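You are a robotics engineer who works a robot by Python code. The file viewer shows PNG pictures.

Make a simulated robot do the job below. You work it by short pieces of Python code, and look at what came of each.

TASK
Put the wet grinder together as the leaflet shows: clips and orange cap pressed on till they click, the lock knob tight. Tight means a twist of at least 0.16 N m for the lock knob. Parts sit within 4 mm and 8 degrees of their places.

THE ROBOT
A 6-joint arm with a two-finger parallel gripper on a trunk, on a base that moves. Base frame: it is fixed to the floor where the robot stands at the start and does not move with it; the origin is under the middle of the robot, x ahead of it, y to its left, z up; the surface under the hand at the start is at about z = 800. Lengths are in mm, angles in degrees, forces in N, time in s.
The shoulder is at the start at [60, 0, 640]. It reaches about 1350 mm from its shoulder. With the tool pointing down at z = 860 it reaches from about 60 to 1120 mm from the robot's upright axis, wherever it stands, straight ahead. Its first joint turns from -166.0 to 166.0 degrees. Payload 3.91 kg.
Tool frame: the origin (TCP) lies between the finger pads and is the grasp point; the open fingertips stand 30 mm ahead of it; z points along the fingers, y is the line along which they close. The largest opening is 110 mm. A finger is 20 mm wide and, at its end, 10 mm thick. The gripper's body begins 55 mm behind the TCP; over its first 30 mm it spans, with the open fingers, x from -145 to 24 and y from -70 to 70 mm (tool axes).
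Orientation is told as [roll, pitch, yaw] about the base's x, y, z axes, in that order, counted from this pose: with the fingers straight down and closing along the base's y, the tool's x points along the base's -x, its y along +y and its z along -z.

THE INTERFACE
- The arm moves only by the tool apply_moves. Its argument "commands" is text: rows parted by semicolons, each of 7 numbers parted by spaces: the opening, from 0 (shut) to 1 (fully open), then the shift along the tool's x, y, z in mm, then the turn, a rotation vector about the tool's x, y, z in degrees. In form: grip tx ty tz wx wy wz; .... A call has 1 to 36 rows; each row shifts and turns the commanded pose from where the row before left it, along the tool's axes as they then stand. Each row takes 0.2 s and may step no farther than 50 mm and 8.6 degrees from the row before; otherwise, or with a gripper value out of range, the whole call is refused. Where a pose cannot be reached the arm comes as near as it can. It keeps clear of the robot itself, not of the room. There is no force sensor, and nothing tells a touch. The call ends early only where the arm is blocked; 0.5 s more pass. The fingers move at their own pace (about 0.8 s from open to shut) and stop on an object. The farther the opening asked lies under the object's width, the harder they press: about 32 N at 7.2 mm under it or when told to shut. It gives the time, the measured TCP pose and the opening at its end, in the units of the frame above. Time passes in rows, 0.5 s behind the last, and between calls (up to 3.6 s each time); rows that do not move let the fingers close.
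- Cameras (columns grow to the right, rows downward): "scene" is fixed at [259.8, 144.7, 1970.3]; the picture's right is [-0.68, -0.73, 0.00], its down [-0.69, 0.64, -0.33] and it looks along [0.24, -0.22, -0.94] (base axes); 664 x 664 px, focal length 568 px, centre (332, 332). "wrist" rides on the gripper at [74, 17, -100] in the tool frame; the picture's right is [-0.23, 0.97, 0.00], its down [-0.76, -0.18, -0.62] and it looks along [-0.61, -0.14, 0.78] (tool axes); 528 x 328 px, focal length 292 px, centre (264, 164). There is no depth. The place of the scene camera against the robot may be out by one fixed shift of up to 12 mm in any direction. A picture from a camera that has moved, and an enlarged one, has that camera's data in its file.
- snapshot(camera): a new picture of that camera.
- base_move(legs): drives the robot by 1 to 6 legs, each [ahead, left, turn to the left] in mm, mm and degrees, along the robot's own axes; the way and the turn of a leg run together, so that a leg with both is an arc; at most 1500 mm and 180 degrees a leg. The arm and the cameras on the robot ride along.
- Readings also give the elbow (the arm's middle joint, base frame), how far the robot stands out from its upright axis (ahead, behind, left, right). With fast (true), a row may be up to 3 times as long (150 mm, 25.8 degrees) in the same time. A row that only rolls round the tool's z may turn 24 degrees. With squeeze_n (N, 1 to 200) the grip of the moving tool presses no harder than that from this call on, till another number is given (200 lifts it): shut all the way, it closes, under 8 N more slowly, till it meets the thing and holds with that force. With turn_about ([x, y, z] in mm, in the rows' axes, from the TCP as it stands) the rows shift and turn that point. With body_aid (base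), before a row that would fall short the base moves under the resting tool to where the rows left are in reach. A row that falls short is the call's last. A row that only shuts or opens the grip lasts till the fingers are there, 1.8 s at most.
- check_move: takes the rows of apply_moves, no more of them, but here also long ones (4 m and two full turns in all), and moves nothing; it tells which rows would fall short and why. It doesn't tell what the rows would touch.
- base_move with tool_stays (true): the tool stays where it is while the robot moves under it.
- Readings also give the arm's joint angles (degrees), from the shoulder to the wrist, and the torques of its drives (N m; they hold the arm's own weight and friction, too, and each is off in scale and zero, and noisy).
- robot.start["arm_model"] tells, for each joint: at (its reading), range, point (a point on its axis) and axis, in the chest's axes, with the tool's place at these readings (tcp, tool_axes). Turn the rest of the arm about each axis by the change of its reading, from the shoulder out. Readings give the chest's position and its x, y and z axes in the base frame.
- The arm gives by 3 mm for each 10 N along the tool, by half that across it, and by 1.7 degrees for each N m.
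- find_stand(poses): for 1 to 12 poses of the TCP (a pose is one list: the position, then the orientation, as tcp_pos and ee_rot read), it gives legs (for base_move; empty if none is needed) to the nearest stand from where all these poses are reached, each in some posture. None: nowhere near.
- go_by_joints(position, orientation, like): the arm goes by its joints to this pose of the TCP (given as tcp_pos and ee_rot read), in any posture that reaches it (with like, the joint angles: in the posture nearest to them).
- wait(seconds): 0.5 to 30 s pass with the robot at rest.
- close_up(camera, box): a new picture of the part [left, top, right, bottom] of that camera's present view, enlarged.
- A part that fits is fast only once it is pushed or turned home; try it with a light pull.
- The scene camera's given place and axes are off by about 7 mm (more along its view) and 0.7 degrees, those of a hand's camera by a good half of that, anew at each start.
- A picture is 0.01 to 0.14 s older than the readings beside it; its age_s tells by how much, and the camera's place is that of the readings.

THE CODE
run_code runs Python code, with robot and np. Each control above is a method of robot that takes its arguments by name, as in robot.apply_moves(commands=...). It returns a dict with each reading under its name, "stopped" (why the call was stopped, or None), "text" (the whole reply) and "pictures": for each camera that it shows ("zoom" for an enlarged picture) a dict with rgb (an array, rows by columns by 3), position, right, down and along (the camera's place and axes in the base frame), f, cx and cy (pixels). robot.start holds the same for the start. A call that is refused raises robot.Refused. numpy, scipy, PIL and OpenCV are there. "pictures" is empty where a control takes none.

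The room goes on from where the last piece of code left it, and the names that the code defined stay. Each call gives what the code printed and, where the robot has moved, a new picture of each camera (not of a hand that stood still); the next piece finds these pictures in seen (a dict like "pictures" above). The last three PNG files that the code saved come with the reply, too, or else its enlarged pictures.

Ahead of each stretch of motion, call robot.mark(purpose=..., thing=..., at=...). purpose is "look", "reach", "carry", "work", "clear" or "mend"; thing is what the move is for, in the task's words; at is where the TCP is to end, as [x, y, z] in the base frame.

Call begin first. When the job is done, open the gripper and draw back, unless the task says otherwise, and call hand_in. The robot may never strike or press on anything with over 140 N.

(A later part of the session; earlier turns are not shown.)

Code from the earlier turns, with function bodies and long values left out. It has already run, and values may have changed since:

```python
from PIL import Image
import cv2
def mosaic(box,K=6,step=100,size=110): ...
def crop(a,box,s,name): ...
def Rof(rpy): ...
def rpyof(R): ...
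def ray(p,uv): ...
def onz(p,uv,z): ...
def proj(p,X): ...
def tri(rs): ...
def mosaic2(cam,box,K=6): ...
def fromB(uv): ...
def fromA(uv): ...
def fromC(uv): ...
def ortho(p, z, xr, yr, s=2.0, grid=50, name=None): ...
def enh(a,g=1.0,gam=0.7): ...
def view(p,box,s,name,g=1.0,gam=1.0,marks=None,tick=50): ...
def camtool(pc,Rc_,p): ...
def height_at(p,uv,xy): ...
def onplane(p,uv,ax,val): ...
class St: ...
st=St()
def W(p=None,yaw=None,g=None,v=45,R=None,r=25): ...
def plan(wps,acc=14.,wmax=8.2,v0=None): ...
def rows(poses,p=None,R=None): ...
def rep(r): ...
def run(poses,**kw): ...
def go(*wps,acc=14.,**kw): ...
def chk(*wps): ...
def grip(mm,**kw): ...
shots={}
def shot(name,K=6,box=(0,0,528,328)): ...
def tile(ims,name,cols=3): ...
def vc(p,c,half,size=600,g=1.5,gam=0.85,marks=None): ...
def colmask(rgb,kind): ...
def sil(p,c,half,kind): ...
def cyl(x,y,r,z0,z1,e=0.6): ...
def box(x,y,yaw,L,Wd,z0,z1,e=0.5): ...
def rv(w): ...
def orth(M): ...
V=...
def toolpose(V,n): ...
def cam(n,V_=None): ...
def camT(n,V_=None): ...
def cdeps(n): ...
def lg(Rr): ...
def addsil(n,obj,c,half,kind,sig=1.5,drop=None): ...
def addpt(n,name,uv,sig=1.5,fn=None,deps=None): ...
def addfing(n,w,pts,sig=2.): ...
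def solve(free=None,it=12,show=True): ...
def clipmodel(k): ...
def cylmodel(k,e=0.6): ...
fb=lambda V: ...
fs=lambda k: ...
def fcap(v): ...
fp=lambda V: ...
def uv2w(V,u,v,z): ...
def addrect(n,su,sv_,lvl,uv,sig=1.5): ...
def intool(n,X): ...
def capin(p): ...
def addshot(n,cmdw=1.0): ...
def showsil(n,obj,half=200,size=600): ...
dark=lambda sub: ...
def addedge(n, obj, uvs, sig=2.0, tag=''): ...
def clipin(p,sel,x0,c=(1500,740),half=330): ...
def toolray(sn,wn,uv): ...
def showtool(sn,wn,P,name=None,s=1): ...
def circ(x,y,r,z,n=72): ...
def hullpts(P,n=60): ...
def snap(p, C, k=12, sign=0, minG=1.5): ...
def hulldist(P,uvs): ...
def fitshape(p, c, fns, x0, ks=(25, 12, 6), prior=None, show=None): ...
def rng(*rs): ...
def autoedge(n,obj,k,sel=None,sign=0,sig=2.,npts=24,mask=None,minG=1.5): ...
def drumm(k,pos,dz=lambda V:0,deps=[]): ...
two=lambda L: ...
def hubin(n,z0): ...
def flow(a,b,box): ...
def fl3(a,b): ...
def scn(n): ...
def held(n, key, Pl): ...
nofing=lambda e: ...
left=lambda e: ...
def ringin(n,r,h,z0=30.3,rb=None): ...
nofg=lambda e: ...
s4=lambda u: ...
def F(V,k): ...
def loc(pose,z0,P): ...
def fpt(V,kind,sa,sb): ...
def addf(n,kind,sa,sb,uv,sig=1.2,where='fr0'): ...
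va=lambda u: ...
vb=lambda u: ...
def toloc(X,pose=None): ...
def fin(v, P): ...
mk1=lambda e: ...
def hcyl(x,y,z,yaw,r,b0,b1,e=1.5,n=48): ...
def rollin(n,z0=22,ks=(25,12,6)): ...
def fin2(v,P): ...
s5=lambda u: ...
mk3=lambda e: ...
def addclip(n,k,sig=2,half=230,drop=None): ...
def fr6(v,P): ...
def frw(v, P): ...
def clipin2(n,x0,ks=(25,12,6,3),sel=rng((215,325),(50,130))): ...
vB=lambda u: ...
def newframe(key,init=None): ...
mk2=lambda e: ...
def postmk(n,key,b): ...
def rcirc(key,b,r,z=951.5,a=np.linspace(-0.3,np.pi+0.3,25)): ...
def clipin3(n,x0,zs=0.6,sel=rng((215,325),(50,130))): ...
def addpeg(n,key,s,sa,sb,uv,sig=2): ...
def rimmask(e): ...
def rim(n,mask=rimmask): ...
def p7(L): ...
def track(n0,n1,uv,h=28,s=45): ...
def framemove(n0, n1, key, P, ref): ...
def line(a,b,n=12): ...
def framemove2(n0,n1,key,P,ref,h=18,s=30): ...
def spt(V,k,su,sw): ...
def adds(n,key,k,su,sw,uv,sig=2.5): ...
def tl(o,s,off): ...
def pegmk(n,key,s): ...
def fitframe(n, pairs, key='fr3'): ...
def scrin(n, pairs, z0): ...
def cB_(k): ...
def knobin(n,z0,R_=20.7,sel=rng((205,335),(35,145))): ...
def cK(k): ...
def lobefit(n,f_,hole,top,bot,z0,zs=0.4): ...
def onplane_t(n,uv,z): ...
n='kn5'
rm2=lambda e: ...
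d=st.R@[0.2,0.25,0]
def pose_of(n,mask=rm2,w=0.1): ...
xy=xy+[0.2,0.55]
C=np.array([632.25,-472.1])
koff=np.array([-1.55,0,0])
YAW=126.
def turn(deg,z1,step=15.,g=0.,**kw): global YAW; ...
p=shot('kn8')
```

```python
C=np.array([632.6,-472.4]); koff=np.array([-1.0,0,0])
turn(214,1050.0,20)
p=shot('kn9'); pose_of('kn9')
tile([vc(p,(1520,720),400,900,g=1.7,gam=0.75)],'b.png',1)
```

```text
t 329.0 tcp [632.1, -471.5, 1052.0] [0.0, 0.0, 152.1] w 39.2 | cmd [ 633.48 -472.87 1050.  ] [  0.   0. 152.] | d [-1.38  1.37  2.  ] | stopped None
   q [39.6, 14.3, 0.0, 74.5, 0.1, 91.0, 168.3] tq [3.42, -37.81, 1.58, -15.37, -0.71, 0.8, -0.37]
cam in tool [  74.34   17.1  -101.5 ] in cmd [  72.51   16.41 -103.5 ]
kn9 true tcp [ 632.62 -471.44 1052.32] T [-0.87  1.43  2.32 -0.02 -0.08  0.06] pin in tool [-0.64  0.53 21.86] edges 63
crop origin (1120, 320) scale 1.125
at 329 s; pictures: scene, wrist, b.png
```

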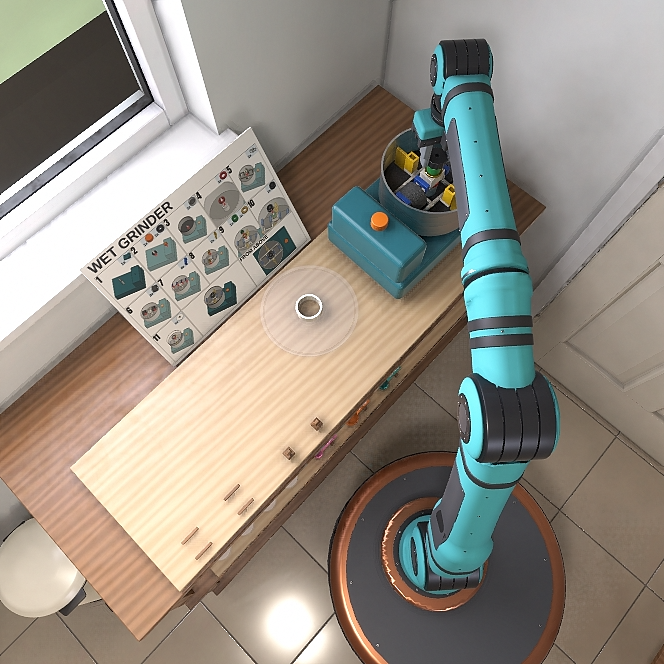

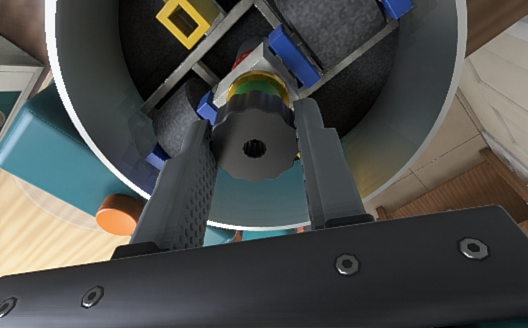

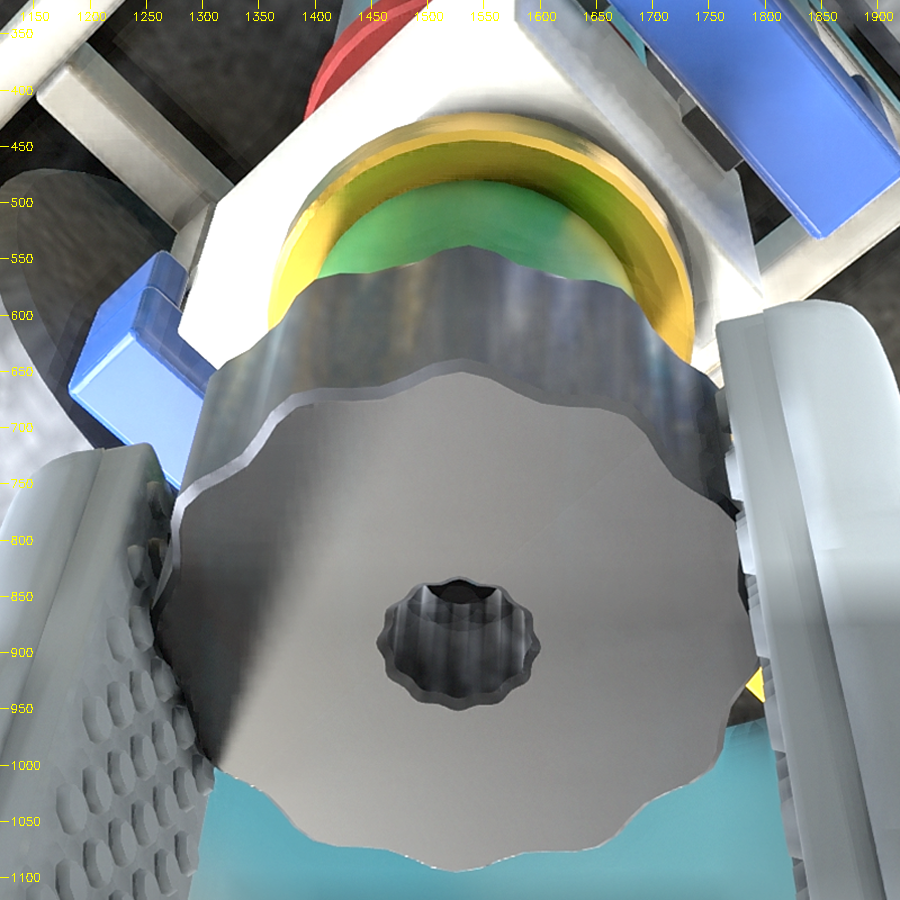

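```python
C=np.array([632.7,-472.3]); koff=np.zeros(3)
def rewind(deg=330.,z=None,gopen=49.):
    global YAW
    z=st.p[2] if z is None else z
    ps=[(st.p.copy(),st.R.copy(),gopen/110)]
    N=15; u=np.r_[0.6,np.ones(N-2),0.6]; u=np.cumsum(u)/u.sum(); p0=st.p.copy()
    for s in u: ps.append((p0+(np.r_[C,z]-p0)*min(1,3*s),Rof([0,0,YAW+deg*s]),gopen/110))
    r=run(ps); YAW+=deg; return r
rewind(330,1051.3)
p=shot('kn10'); pose_of('kn10')
tile([vc(p,(1520,720),400,900,g=1.7,gam=0.75,marks=proj(camT('kn10'),np.concatenate([knobin(n,13.7)([0,0,13.7,0])[12:24],[[0,0,13.7]]])))],'b.png',1)
```

```text
t 333.0 tcp [632.2, -471.4, 1051.4] [0.2, 0.2, 122.3] w 48.9 | cmd [ 632.7 -472.3 1051.3] [  0.   0. 122.] | d [-0.5  0.9  0.1] | stopped None
   q [39.5, 14.1, 0.0, 74.8, -0.1, 90.7, -161.8] tq [0.34, -39.81, 1.46, -18.04, -0.06, 0.05, -0.2]
cam in tool [  72.81   17.29 -100.99] in cmd [  71.52   16.51 -101.4 ]
kn10 true tcp [ 632.24 -470.62 1051.69] T [-0.46  1.68  0.39 -0.25 -0.05  0.23] pin in tool [ 0.54  0.84 21.23] edges 61
crop origin (1120, 320) scale 1.125
at 333 s; pictures: scene, wrist, b.png
```

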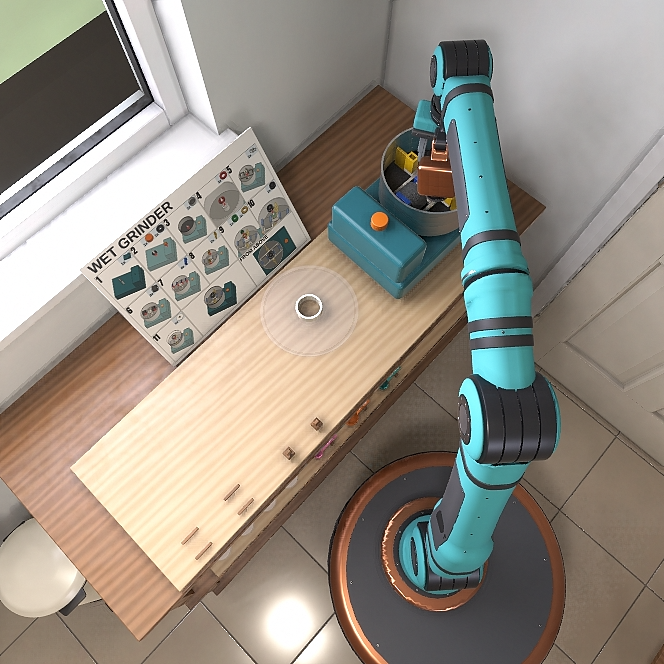

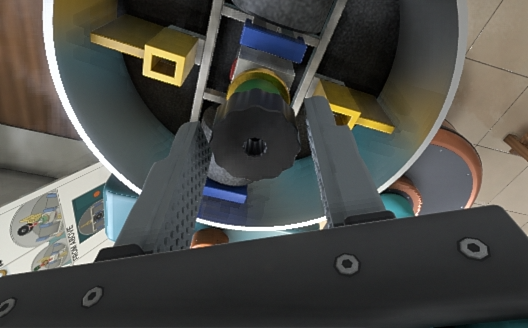

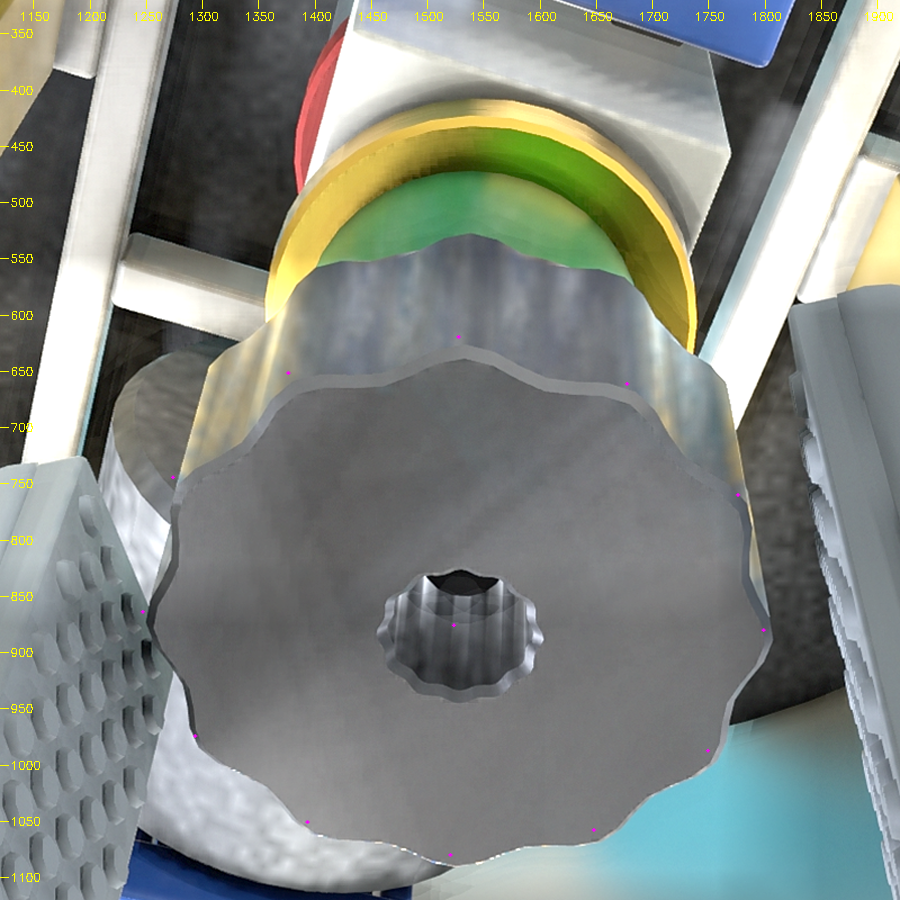

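```python
def stroke(name,deg=330,sq=12):
    grip(0,squeeze_n=sq)
    r=turn(deg,st.p[2]-1.25*deg/360,22)
    p=shot(name); t=pose_of(name); return r,t
r,t=stroke('kn11')
ims=[vc(shots['kn11'],(1520,720),400,700,g=1.7,gam=0.75)]
if r['joint torques'][6]<-0.15 and t[2]<1051.0:
    rewind(330)
    r,t=stroke('kn12'); ims.append(vc(shots['kn12'],(1520,720),400,700,g=1.7,gam=0.75))
tile(ims,'b.png',2)
```

```text
t 334.9 tcp [632.0, -471.7, 1051.3] [0.1, 0.0, 122.0] w 38.2 | cmd [ 632.7 -472.3 1051.3] [  0.   0. 122.] | d [-0.7  0.6  0. ] | stopped None
   q [39.5, 14.2, 0.0, 74.7, -0.1, 90.8, -161.5] tq [0.84, -38.07, 1.59, -18.72, 0.04, -0.56, -0.5]
t 338.6 tcp [631.4, -471.3, 1050.1] [0.2, 0.2, 152.0] w 38.0 | cmd [ 632.7  -472.3  1050.15] [  0.   0. 152.] | d [-1.3   1.   -0.05] | stopped None
   q [39.5, 14.0, 0.0, 75.0, -0.1, 90.4, 168.5] tq [1.16, -40.8, 1.63, -17.87, -0.03, 0.58, -0.26]
cam in tool [ 74.52  16.52 -99.28] in cmd [ 72.56  15.9  -99.55]
kn11 true tcp [ 631.81 -470.9  1050.45] T [-0.89  1.4   0.29 -0.3  -0.13 -0.07] pin in tool [ 0.27  0.54 19.99] edges 61
crop origin (1120, 320) scale 0.875
t 342.7 tcp [631.3, -470.9, 1050.5] [0.0, 0.0, 122.0] w 48.8 | cmd [ 632.7  -472.3  1050.15] [  0.   0. 122.] | d [-1.4   1.4   0.35] | stopped None
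   q [39.5, 14.1, 0.0, 74.9, 0.0, 90.7, -161.6] tq [0.88, -37.85, 1.03, -18.15, 0.22, -0.02, -0.31]
t 344.3 tcp [632.4, -471.2, 1051.1] [0.0, -0.1, 122.1] w 38.2 | cmd [ 632.7  -472.3  1050.15] [  0.   0. 122.] | d [-0.3   1.1   0.95] | stopped None
   q [39.6, 14.2, 0.0, 74.7, 0.1, 90.9, -161.7] tq [0.91, -39.34, 1.44, -15.72, 0.0, 0.39, -0.26]
t 348.1 tcp [630.8, -470.5, 1049.4] [0.2, 0.1, 151.6] w 36.5 | cmd [ 632.7  -472.3  1049.01] [  0.   0. 152.] | d [-1.9   1.8   0.39] | stopped None
   q [39.5, 14.1, 0.0, 75.1, -0.1, 90.5, 168.9] tq [1.12, -36.31, 1.39, -17.25, -0.16, -0.45, -0.2]
cam in tool [  74.42   17.62 -100.51] in cmd [  71.6    17.08 -101.09]
kn12 true tcp [ 630.9  -470.44 1049.75] T [-1.8   1.86  0.74 -0.21 -0.02 -0.45] pin in tool [ 1.34  0.52 19.3 ] edges 60
crop origin (1120, 320) scale 0.875
at 348 s; pictures: scene, wrist, b.png
```

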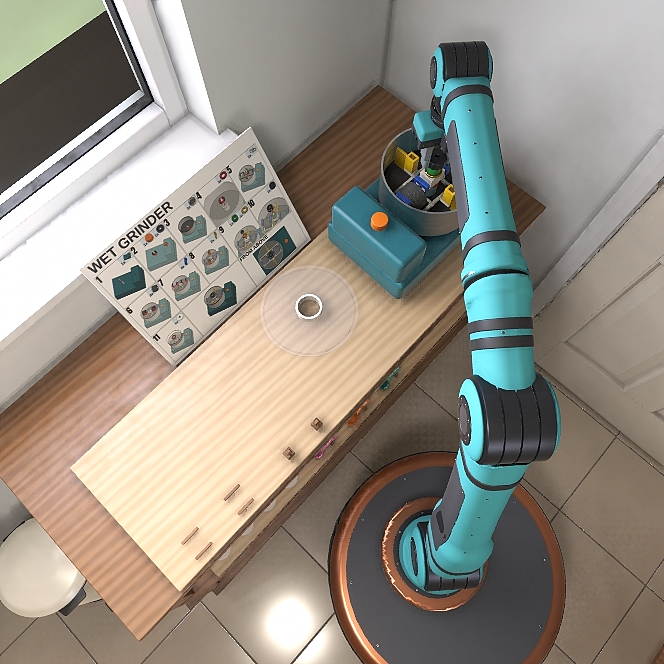

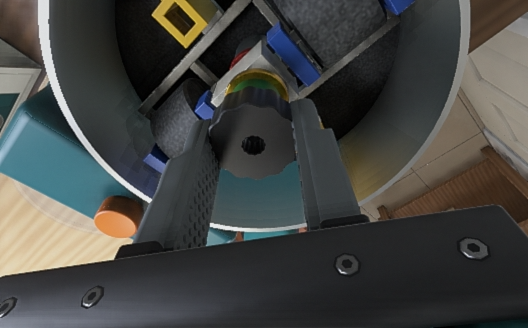

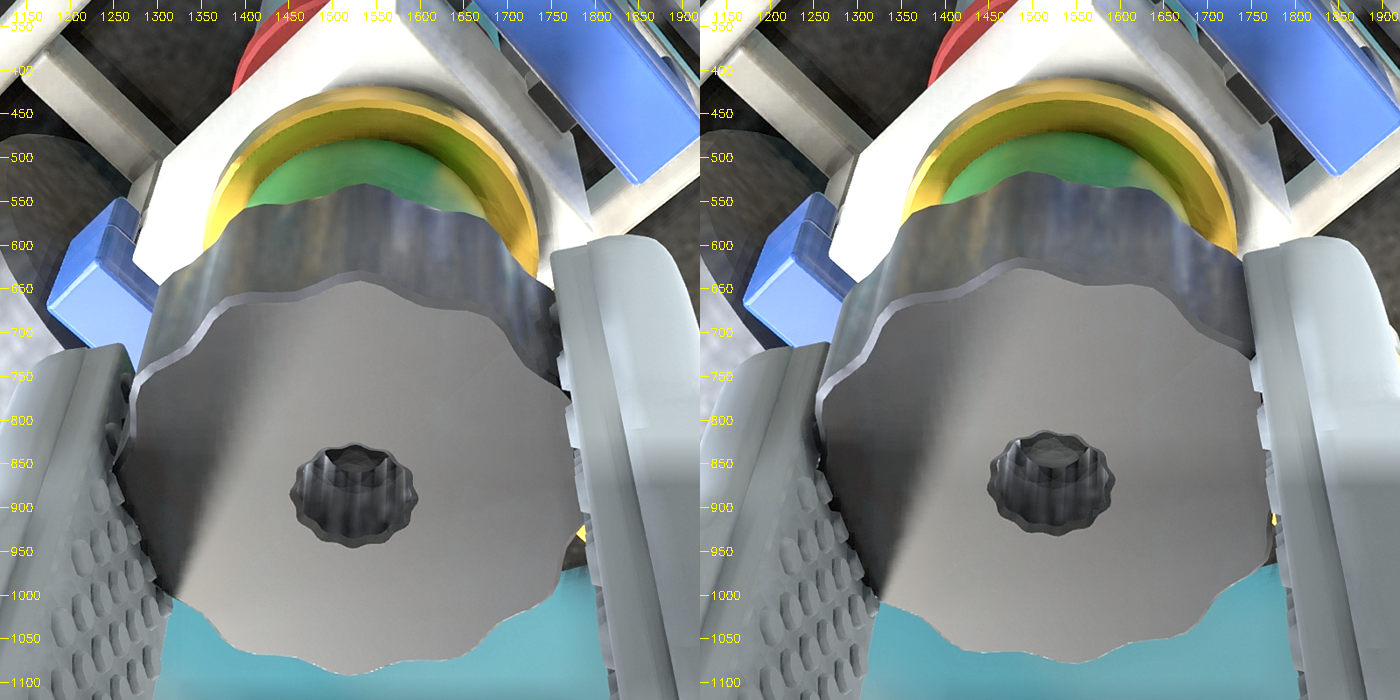

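```python
tile([vc(shots[k],(1525,880),90,450,g=3.0,gam=0.7) for k in('kn7','kn8','kn9','kn10','kn11','kn12')],'a.png',3)
def knobtop(n,ph0=0.):
    # fit the lobed top outline: x,y,z in tool and lobe phase
    p=shots[n]; g=cv2.GaussianBlur(p['rgb'],(0,0),1.2).astype(np.float32)
    return None
for k in('kn7','kn9','kn10','kn11','kn12'): print(k,toolpose(V,k)[0].round(2),shots[k]['w'])
```

```text
crop origin (1435, 790) scale 2.5
crop origin (1435, 790) scale 2.5
crop origin (1435, 790) scale 2.5
crop origin (1435, 790) scale 2.5
crop origin (1435, 790) scale 2.5
crop origin (1435, 790) scale 2.5
kn7 [ 632.7  -471.9  1053.49] 39.4
kn9 [ 632.62 -471.44 1052.32] 39.2
kn10 [ 632.24 -470.62 1051.69] 48.9
kn11 [ 631.81 -470.9  1050.45] 38.0
kn12 [ 630.9  -470.44 1049.75] 36.5
at 348 s; pictures: a.png
```

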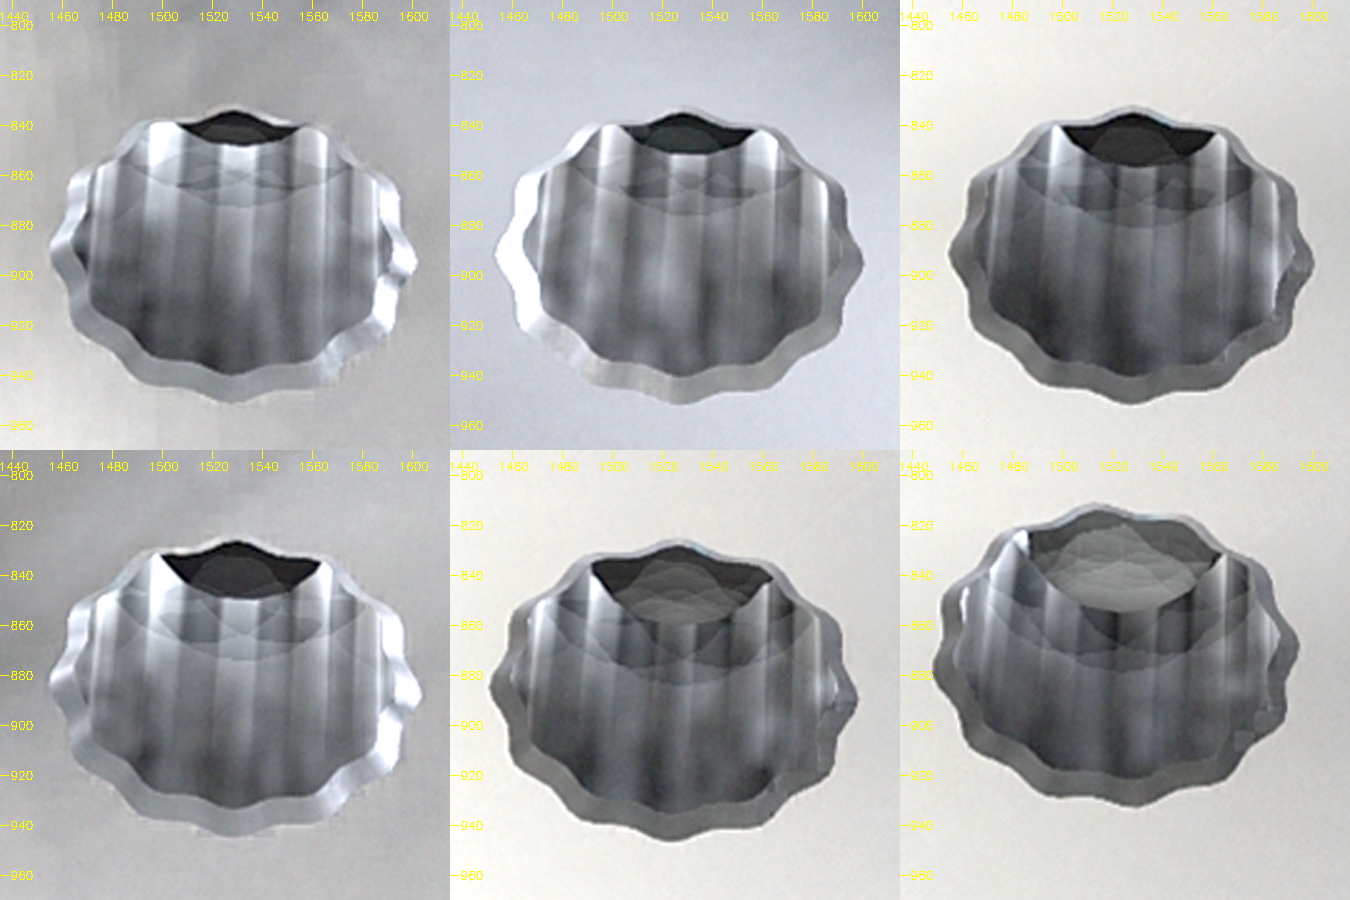

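```python
C=np.array([632.3,-472.1])
rewind(315,1049.2)
grip(0,squeeze_n=13)
def tw(r): return r['joint torques'][6]+0.30
for deg in(205,110):
    r=turn(deg,st.p[2]-1.25*deg/360,21)
    print('twist',round(tw(r),2),'lag',round((r['ee_rot'][2]-YAW+180)%360-180,2))
    if tw(r)>0.2 or r['gripper_width']>37.6: break
p=shot('kn13'); pose_of('kn13')
tile([vc(p,(1520,720),400,700,g=1.7,gam=0.75),vc(p,(1525,880),90,450,g=3.0,gam=0.7)],'b.png',2)
```

```text
t 352.1 tcp [632.4, -472.2, 1048.5] [0.1, 0.3, 107.3] w 48.5 | cmd [ 632.3 -472.1 1049.2] [  0.   0. 107.] | d [ 0.1 -0.1 -0.7] | stopped None
   q [39.5, 14.1, 0.0, 75.1, -0.2, 90.4, -146.9] tq [0.08, -39.72, 1.43, -17.59, 0.0, -0.19, -0.29]
t 353.3 tcp [632.5, -472.0, 1048.4] [0.2, 0.0, 106.9] w 36.7 | cmd [ 632.3 -472.1 1049.2] [  0.   0. 107.] | d [ 0.2  0.1 -0.8] | stopped None
   q [39.5, 14.2, 0.0, 74.9, -0.1, 90.7, -146.5] tq [0.95, -38.97, 0.94, -19.15, 0.12, -0.25, -0.47]
t 356.0 tcp [631.5, -470.9, 1047.6] [0.1, 0.1, -98.2] w 36.7 | cmd [ 632.3  -472.1  1048.49] [  0.   0. -98.] | d [-0.8   1.2  -0.89] | stopped None
   q [39.6, 14.1, 0.0, 75.2, 0.2, 90.4, 58.5] tq [1.48, -41.2, 0.99, -17.95, -0.18, 0.19, -0.26]
twist 0.04 lag -0.2
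t 357.9 tcp [631.7, -471.0, 1047.2] [0.2, 0.1, 152.0] w 36.7 | cmd [ 632.3  -472.1  1048.11] [  0.   0. 152.] | d [-0.6   1.1  -0.91] | stopped None
   q [39.5, 14.1, 0.0, 75.3, -0.1, 90.3, 168.6] tq [0.74, -41.13, 1.7, -18.02, 0.08, 0.63, -0.32]
twist -0.02 lag 0.0
cam in tool [  73.61   17.48 -101.11] in cmd [  72.39   16.44 -100.39]
kn13 true tcp [ 631.75 -470.85 1047.86] T [-0.55  1.25 -0.24 -0.26 -0.05 -0.09] pin in tool [ 0.39  0.57 17.41] edges 59
crop origin (1120, 320) scale 0.875
crop origin (1435, 790) scale 2.5
at 358 s; pictures: scene, wrist, b.png
```

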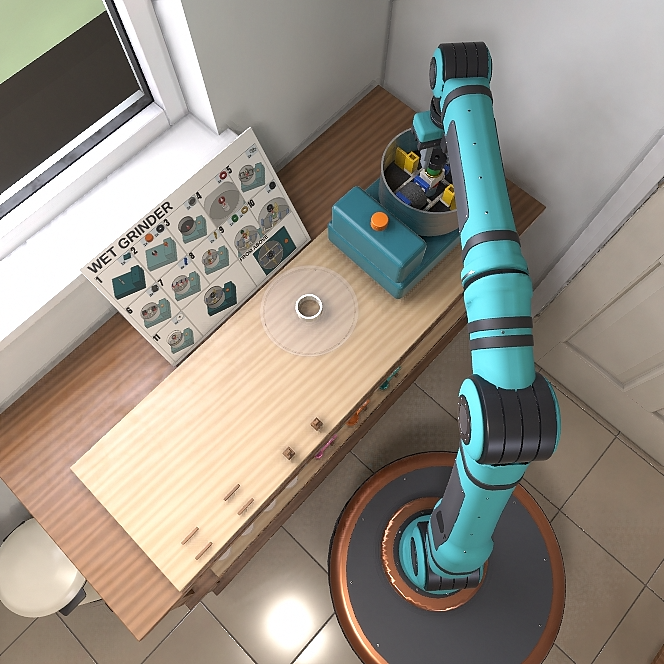

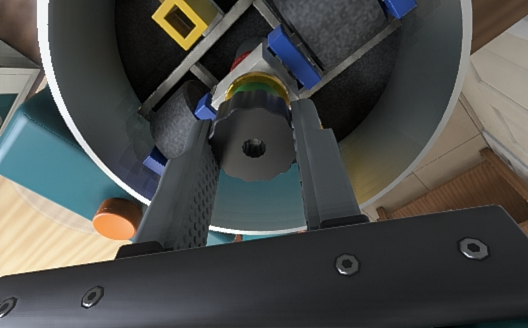

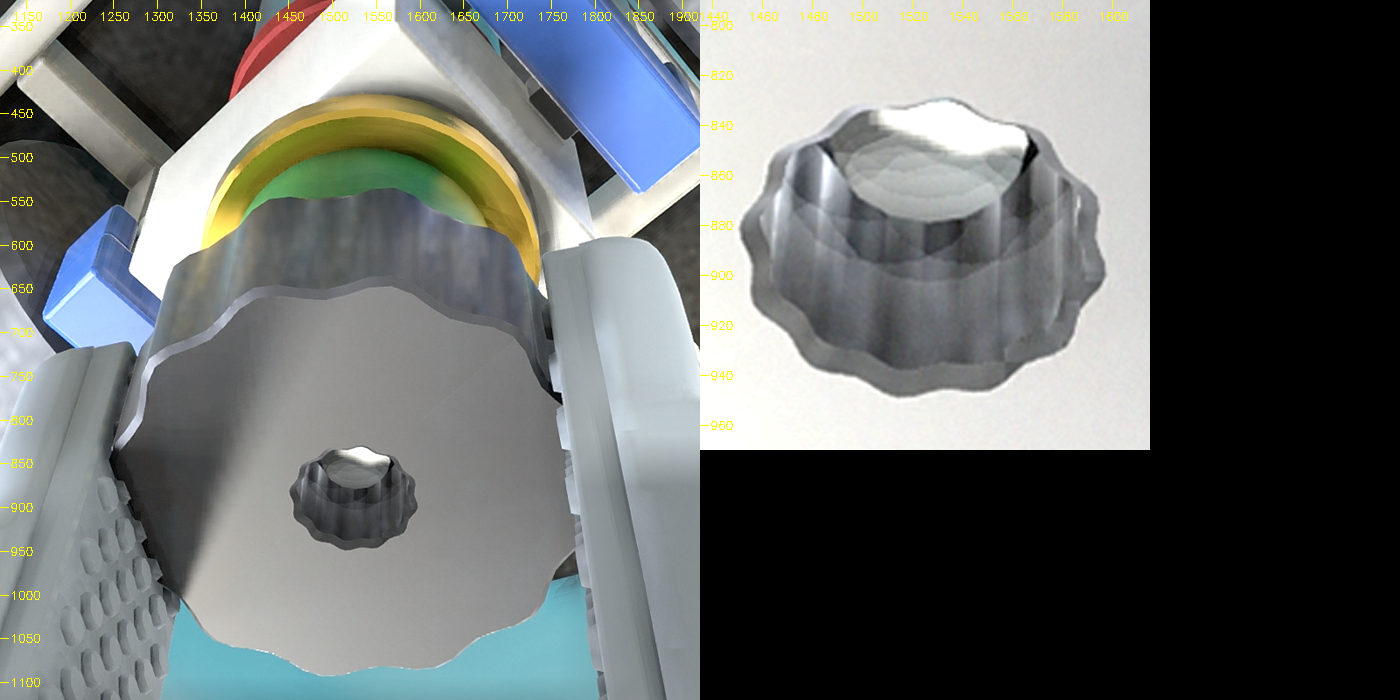

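```python
rewind(315,1048.1)
grip(0,squeeze_n=14)
for deg in(80,60,60,60,55):
    r=turn(deg,st.p[2]-1.25*deg/360,20)
    print('twist',round(tw(r),2),'lag',round((r['ee_rot'][2]-YAW+180)%360-180,2))
    if tw(r)>0.14 or r['gripper_width']>37.4: break
p=shot('kn14'); pose_of('kn14')
tile([vc(p,(1520,720),400,700,g=1.7,gam=0.75),vc(p,(1525,880),90,450,g=3.0,gam=0.7)],'b.png',2)
```

```text
t 361.9 tcp [631.7, -471.9, 1047.5] [-0.1, 0.0, 107.3] w 49.4 | cmd [ 632.3 -472.1 1048.1] [  0.   0. 107.] | d [-0.6  0.2 -0.6] | stopped None
   q [39.6, 14.2, 0.0, 75.2, 0.1, 90.4, -146.8] tq [0.12, -39.12, 0.54, -17.29, -0.04, -0.05, -0.29]
t 363.1 tcp [631.8, -471.4, 1047.7] [0.0, 0.1, 106.9] w 36.6 | cmd [ 632.3 -472.1 1048.1] [  0.   0. 107.] | d [-0.5  0.7 -0.4] | stopped None
   q [39.5, 14.1, 0.0, 75.3, 0.0, 90.3, -146.5] tq [0.82, -40.45, 1.71, -17.2, 0.25, 0.56, -0.27]
t 364.6 tcp [632.0, -471.4, 1047.4] [-0.1, 0.1, 26.8] w 36.6 | cmd [ 632.3  -472.1  1047.82] [ 0.  0. 27.] | d [-0.3   0.7  -0.42] | stopped None
   q [39.5, 14.1, 0.0, 75.2, -0.1, 90.5, -66.4] tq [0.78, -41.48, 1.32, -18.2, 0.15, 0.48, -0.31]
twist -0.01 lag -0.2
t 365.9 tcp [631.9, -471.6, 1047.2] [0.0, 0.0, -33.0] w 36.6 | cmd [ 632.3  -472.1  1047.61] [  0.   0. -33.] | d [-0.4   0.5  -0.41] | stopped None
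   q [39.6, 14.1, 0.0, 75.2, 0.0, 90.5, -6.6] tq [1.2, -41.06, 1.39, -18.17, 0.01, 0.35, -0.21]
twist 0.09 lag 0.0
t 367.2 tcp [631.8, -471.6, 1047.0] [0.1, 0.0, -92.9] w 36.6 | cmd [ 632.3  -472.1  1047.41] [  0.   0. -93.] | d [-0.5   0.5  -0.41] | stopped None
   q [39.6, 14.2, 0.0, 75.2, 0.1, 90.4, 53.3] tq [1.56, -38.71, 1.09, -19.54, -0.06, -0.52, -0.2]
twist 0.1 lag 0.1
t 368.5 tcp [632.0, -471.6, 1046.6] [0.0, 0.1, -152.9] w 36.6 | cmd [ 632.3 -472.1 1047.2] [   0.    0. -153.] | d [-0.3  0.5 -0.6] | stopped None
   q [39.6, 14.1, 0.0, 75.3, 0.1, 90.3, 113.4] tq [1.07, -38.64, 0.87, -19.44, -0.2, -0.25, -0.28]
twist 0.02 lag 0.1
t 369.8 tcp [631.6, -471.2, 1046.4] [0.1, 0.0, 152.9] w 37.2 | cmd [ 632.3  -472.1  1047.01] [  0.   0. 152.] | d [-0.7   0.9  -0.61] | stopped None
   q [39.5, 14.1, 0.0, 75.4, -0.1, 90.3, 167.6] tq [1.86, -37.28, 0.95, -18.21, 0.11, -0.38, 0.02]
twist 0.32 lag 0.9
cam in tool [  74.     17.24 -100.37] in cmd [ 73.22  15.43 -99.79]
kn14 true tcp [ 631.28 -470.7  1046.6 ] T [-1.02  1.4  -0.41 -0.12  0.06  0.87] pin in tool [ 0.91  0.53 16.14] edges 58
crop origin (1120, 320) scale 0.875
crop origin (1435, 790) scale 2.5
at 370 s; pictures: scene, wrist, b.png
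```

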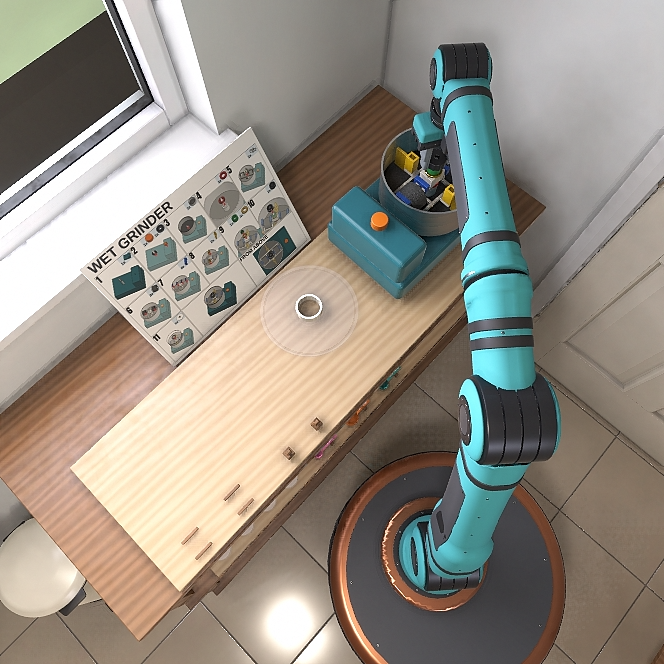

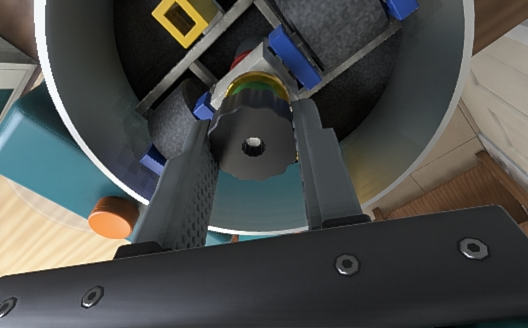

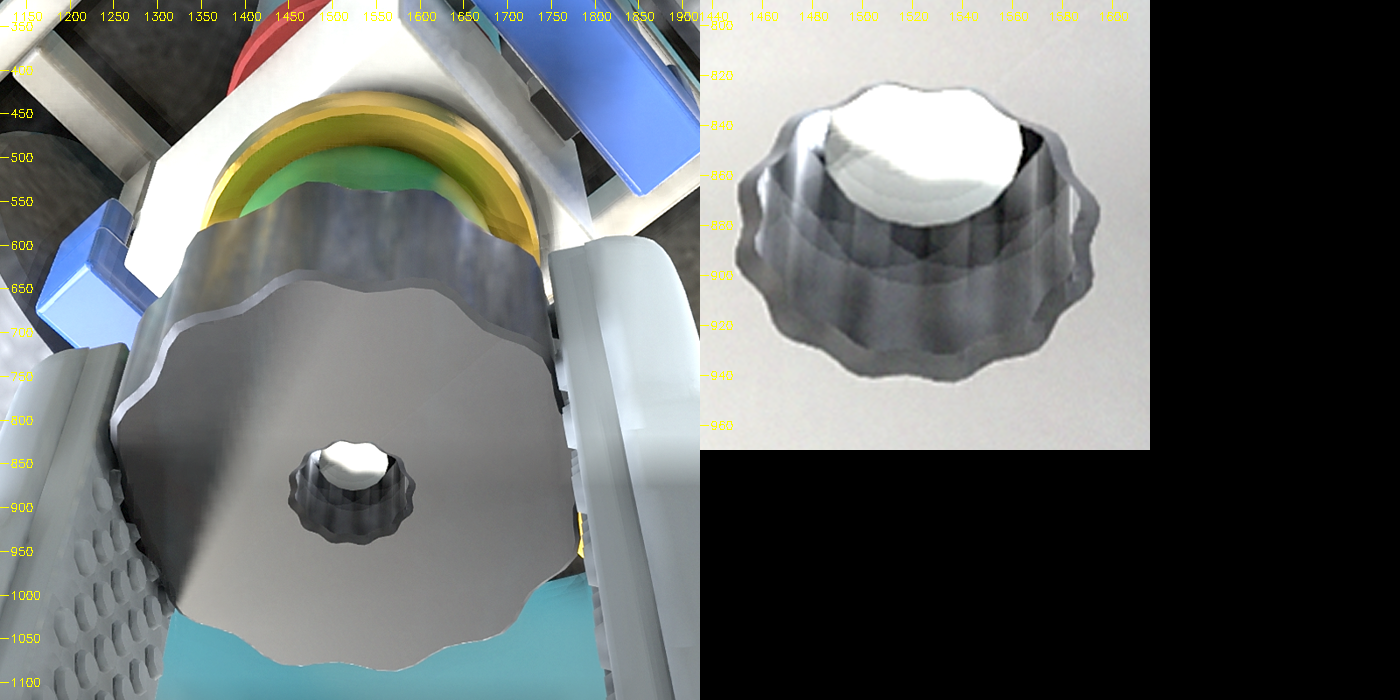

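```python
free=[r['joint torques'][6] for _,_,r in st.log[-75:-1]]
print('baseline',np.mean(free).round(3),np.std(free).round(3))
o=[]
for i in range(4):
    r=robot.wait(seconds=0.5); o.append(r['joint torques'][6]); print(r['time_s'],r['ee_rot'],r['gripper_width'],r['joint torques'])
print('twist',np.mean(o)-np.mean(free))
```

```text
baseline -0.305 0.065
370.3 [0.1, 0.0, 152.8] 37.3 [1.72, -36.93, 0.7, -16.96, 0.47, -0.74, -0.07]
370.8 [0.1, 0.0, 152.7] 37.3 [2.33, -36.69, 1.68, -17.66, -0.63, -0.6, 0.11]
371.3 [-0.1, 0.0, 152.5] 37.3 [0.82, -36.34, 1.18, -17.84, -0.79, -0.62, 0.01]
371.9 [-0.1, 0.0, 152.4] 37.3 [2.03, -35.85, 1.34, -17.73, -0.38, -0.47, -0.2]
twist 0.2673648648648649
at 372 s; pictures: scene, wrist
```

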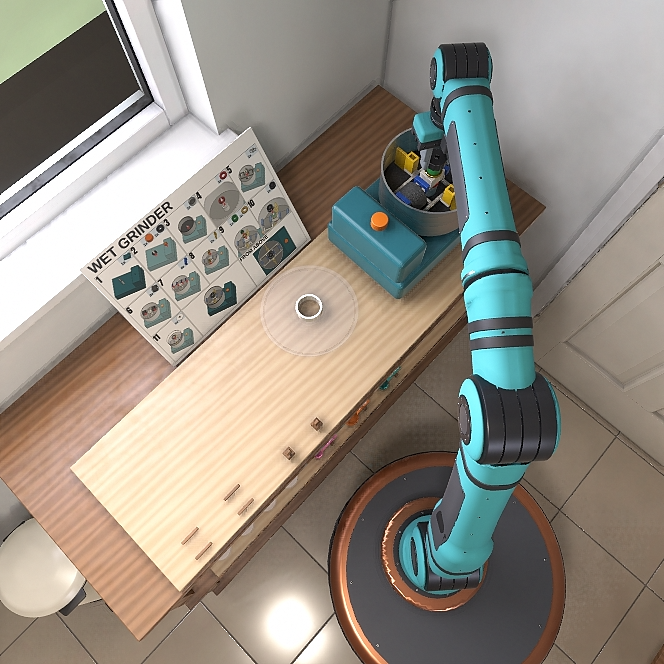

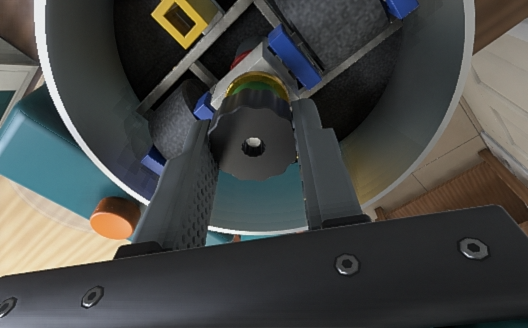

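```python
ps=[(st.p.copy(),st.R.copy(),0.)]+[(st.p.copy(),Rof([0,0,YAW-a]),0.) for a in(0.8,1.6,2.4)]
r=run(ps,squeeze_n=24); YAW-=2.4
print('twist',round(tw(r),2),'lag',round((r['ee_rot'][2]-YAW+180)%360-180,2))
p=shot('kn15'); pose_of('kn15')
def lobephase(n):
    # angle of the lobes in the world from the outline of the knob top
    p=shots[n]; t,Rr=toolpose(V,n); best=[]
    g=cv2.GaussianBlur(cv2.cvtColor(p['rgb'],cv2.COLOR_RGB2GRAY),(0,0),1.2).astype(np.float32)
    def f(v,sel=None):
        a=np.radians(np.r_[np.arange(130,231,1.0)]); o=0
        r_=v[3]+v[4]*np.cos(12*(a-np.radians(v[2])))
        P=lambda rr:proj(camT(n),np.stack([v[0]+rr*np.cos(a),v[1]+rr*np.sin(a),np.full(len(a),13.5)],1))
        from scipy.ndimage import map_coordinates as mc
        A,B_=P(r_-0.15),P(r_+0.15)
        return -np.abs(mc(g,[A[:,1],A[:,0]],order=1)-mc(g,[B_[:,1],B_[:,0]],order=1)).mean()
    from scipy.optimize import minimize
    rs=[minimize(lambda w:f([w[0],0,w[1],20.1,0.55]),[x0,ph],method='Nelder-Mead',options=dict(initial_simplex=[[x0,ph],[x0+.3,ph],[x0,ph+2]])) for x0 in np.arange(-1.5,1.6,0.5) for ph in range(0,30,6)]
    b=min(rs,key=lambda r:r.fun); yaw_=rpyof(Rr)[2]
    return round(b.x[1]%30,1),round((yaw_+180-b.x[1])%30,1),round(b.fun,1)
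for k in('kn12','kn13','kn14','kn15'): print(k,lobephase(k))
tile([vc(shots[k],(1520,720),400,700,g=1.7,gam=0.75) for k in('kn14','kn15')],'b.png',2)
```

```text
t 372.9 tcp [631.7, -471.2, 1046.3] [0.0, 0.1, 150.8] w 37.2 | cmd [ 632.3  -472.1  1047.01] [  0.    0.  149.6] | d [-0.6   0.9  -0.71] | stopped None
   q [39.6, 14.1, 0.0, 75.4, 0.0, 90.3, 169.6] tq [1.79, -39.02, 1.72, -18.51, 0.5, -0.58, 0.15]
twist 0.45 lag 1.2
cam in tool [  73.75   16.04 -100.57] in cmd [ 72.92  14.03 -99.99]
kn15 true tcp [ 631.15 -470.53 1046.52] T [-1.15  1.57 -0.49 -0.04  0.01  1.15] pin in tool [ 1.13  0.6  16.06] edges 58
kn12 (np.float64(7.0), np.float64(24.5), np.float64(-7.0))
kn13 (np.float64(23.3), np.float64(8.6), np.float64(-7.6))
kn14 (np.float64(3.1), np.float64(29.7), np.float64(-7.4))
kn15 (np.float64(3.5), np.float64(27.2), np.float64(-7.7))
crop origin (1120, 320) scale 0.875
crop origin (1120, 320) scale 0.875
at 373 s; pictures: scene, wrist, b.png
```

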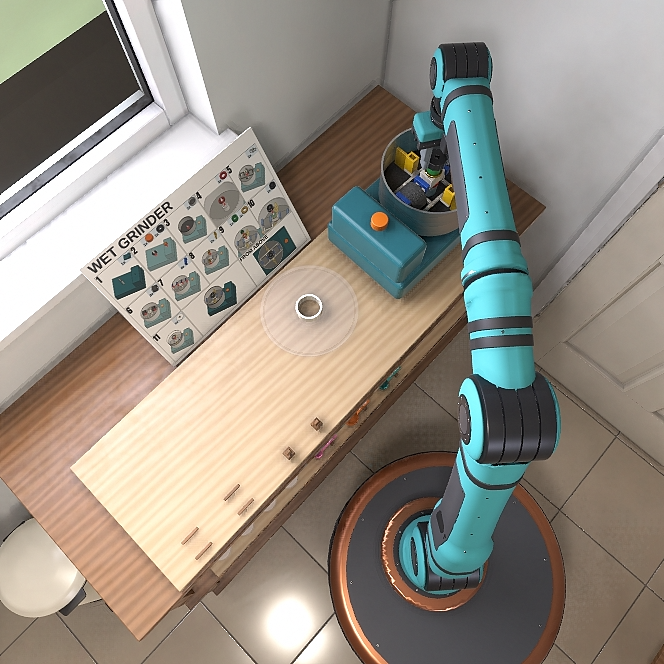

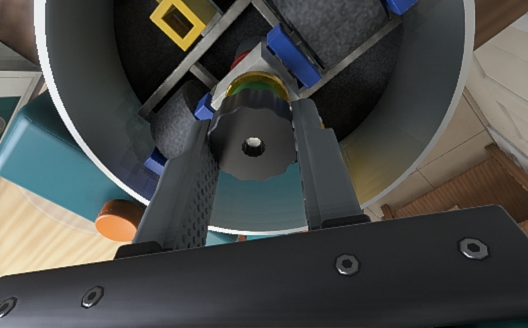

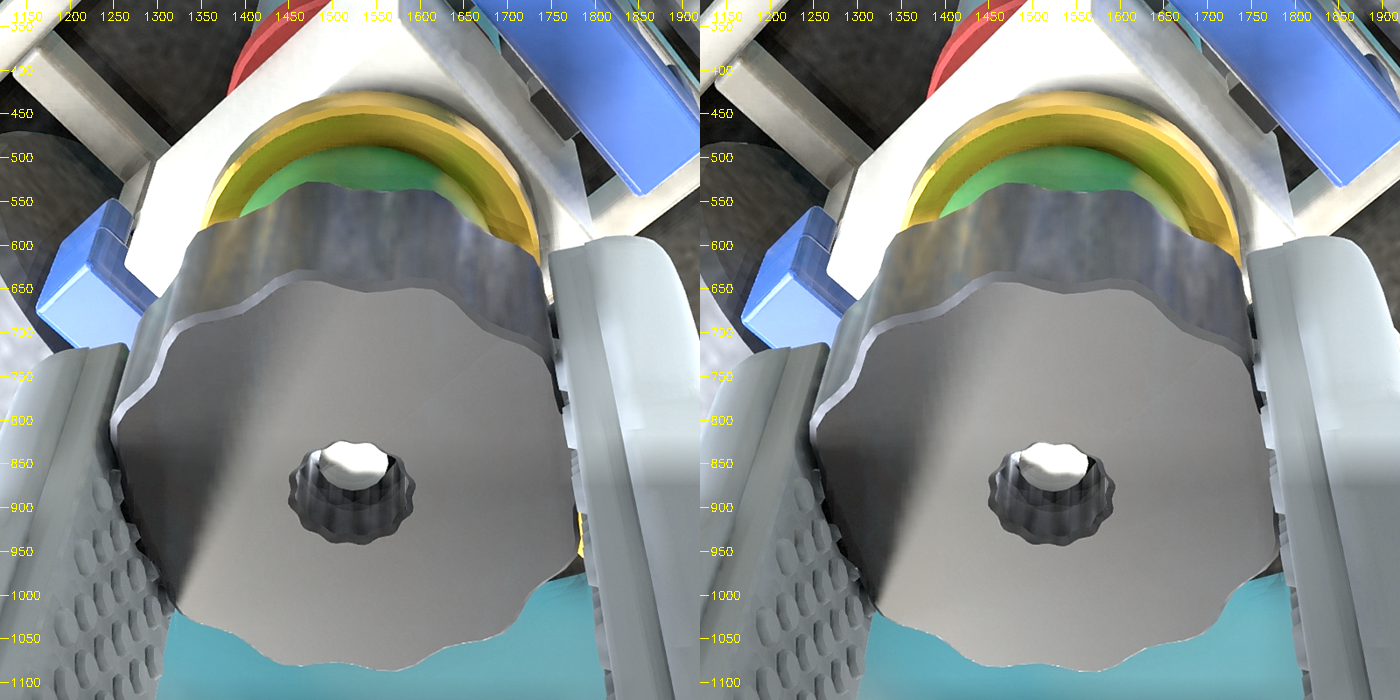

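```python
Lm=mosaic2('scene',[135,290,225,380],6); Image.fromarray(Lm['rgb']).resize((900,900),Image.BICUBIC).save('c.png')
shots['S16']=mosaic2('scene',[250,255,370,375],6)
ims=[view(shots['S16'],(0,0,720,720),1.25,None,1.1,1.0,tick=50),view(shots['kn1'],(0,0,1300,1600),0.56,None,1.2,0.9,tick=100)]
tile(ims,'a.png',2)
ims=[view(shots['sA1'],(2100,700,3168,1400),0.8,None,1.1,1.0,tick=100),view(shots['cA1'],(2000,0,3168,900),0.75,None,1.1,1.0,tick=100),view(shots['gr1'],(2100,700,3168,1400),0.8,None,1.1,1.0,tick=100),view(shots['cB4'],(2100,300,3168,1300),0.68,None,1.1,1.0,tick=100)]
tile(ims,'b.png',2)
```

```text
at 373 s; pictures: c.png, a.png, b.png
```

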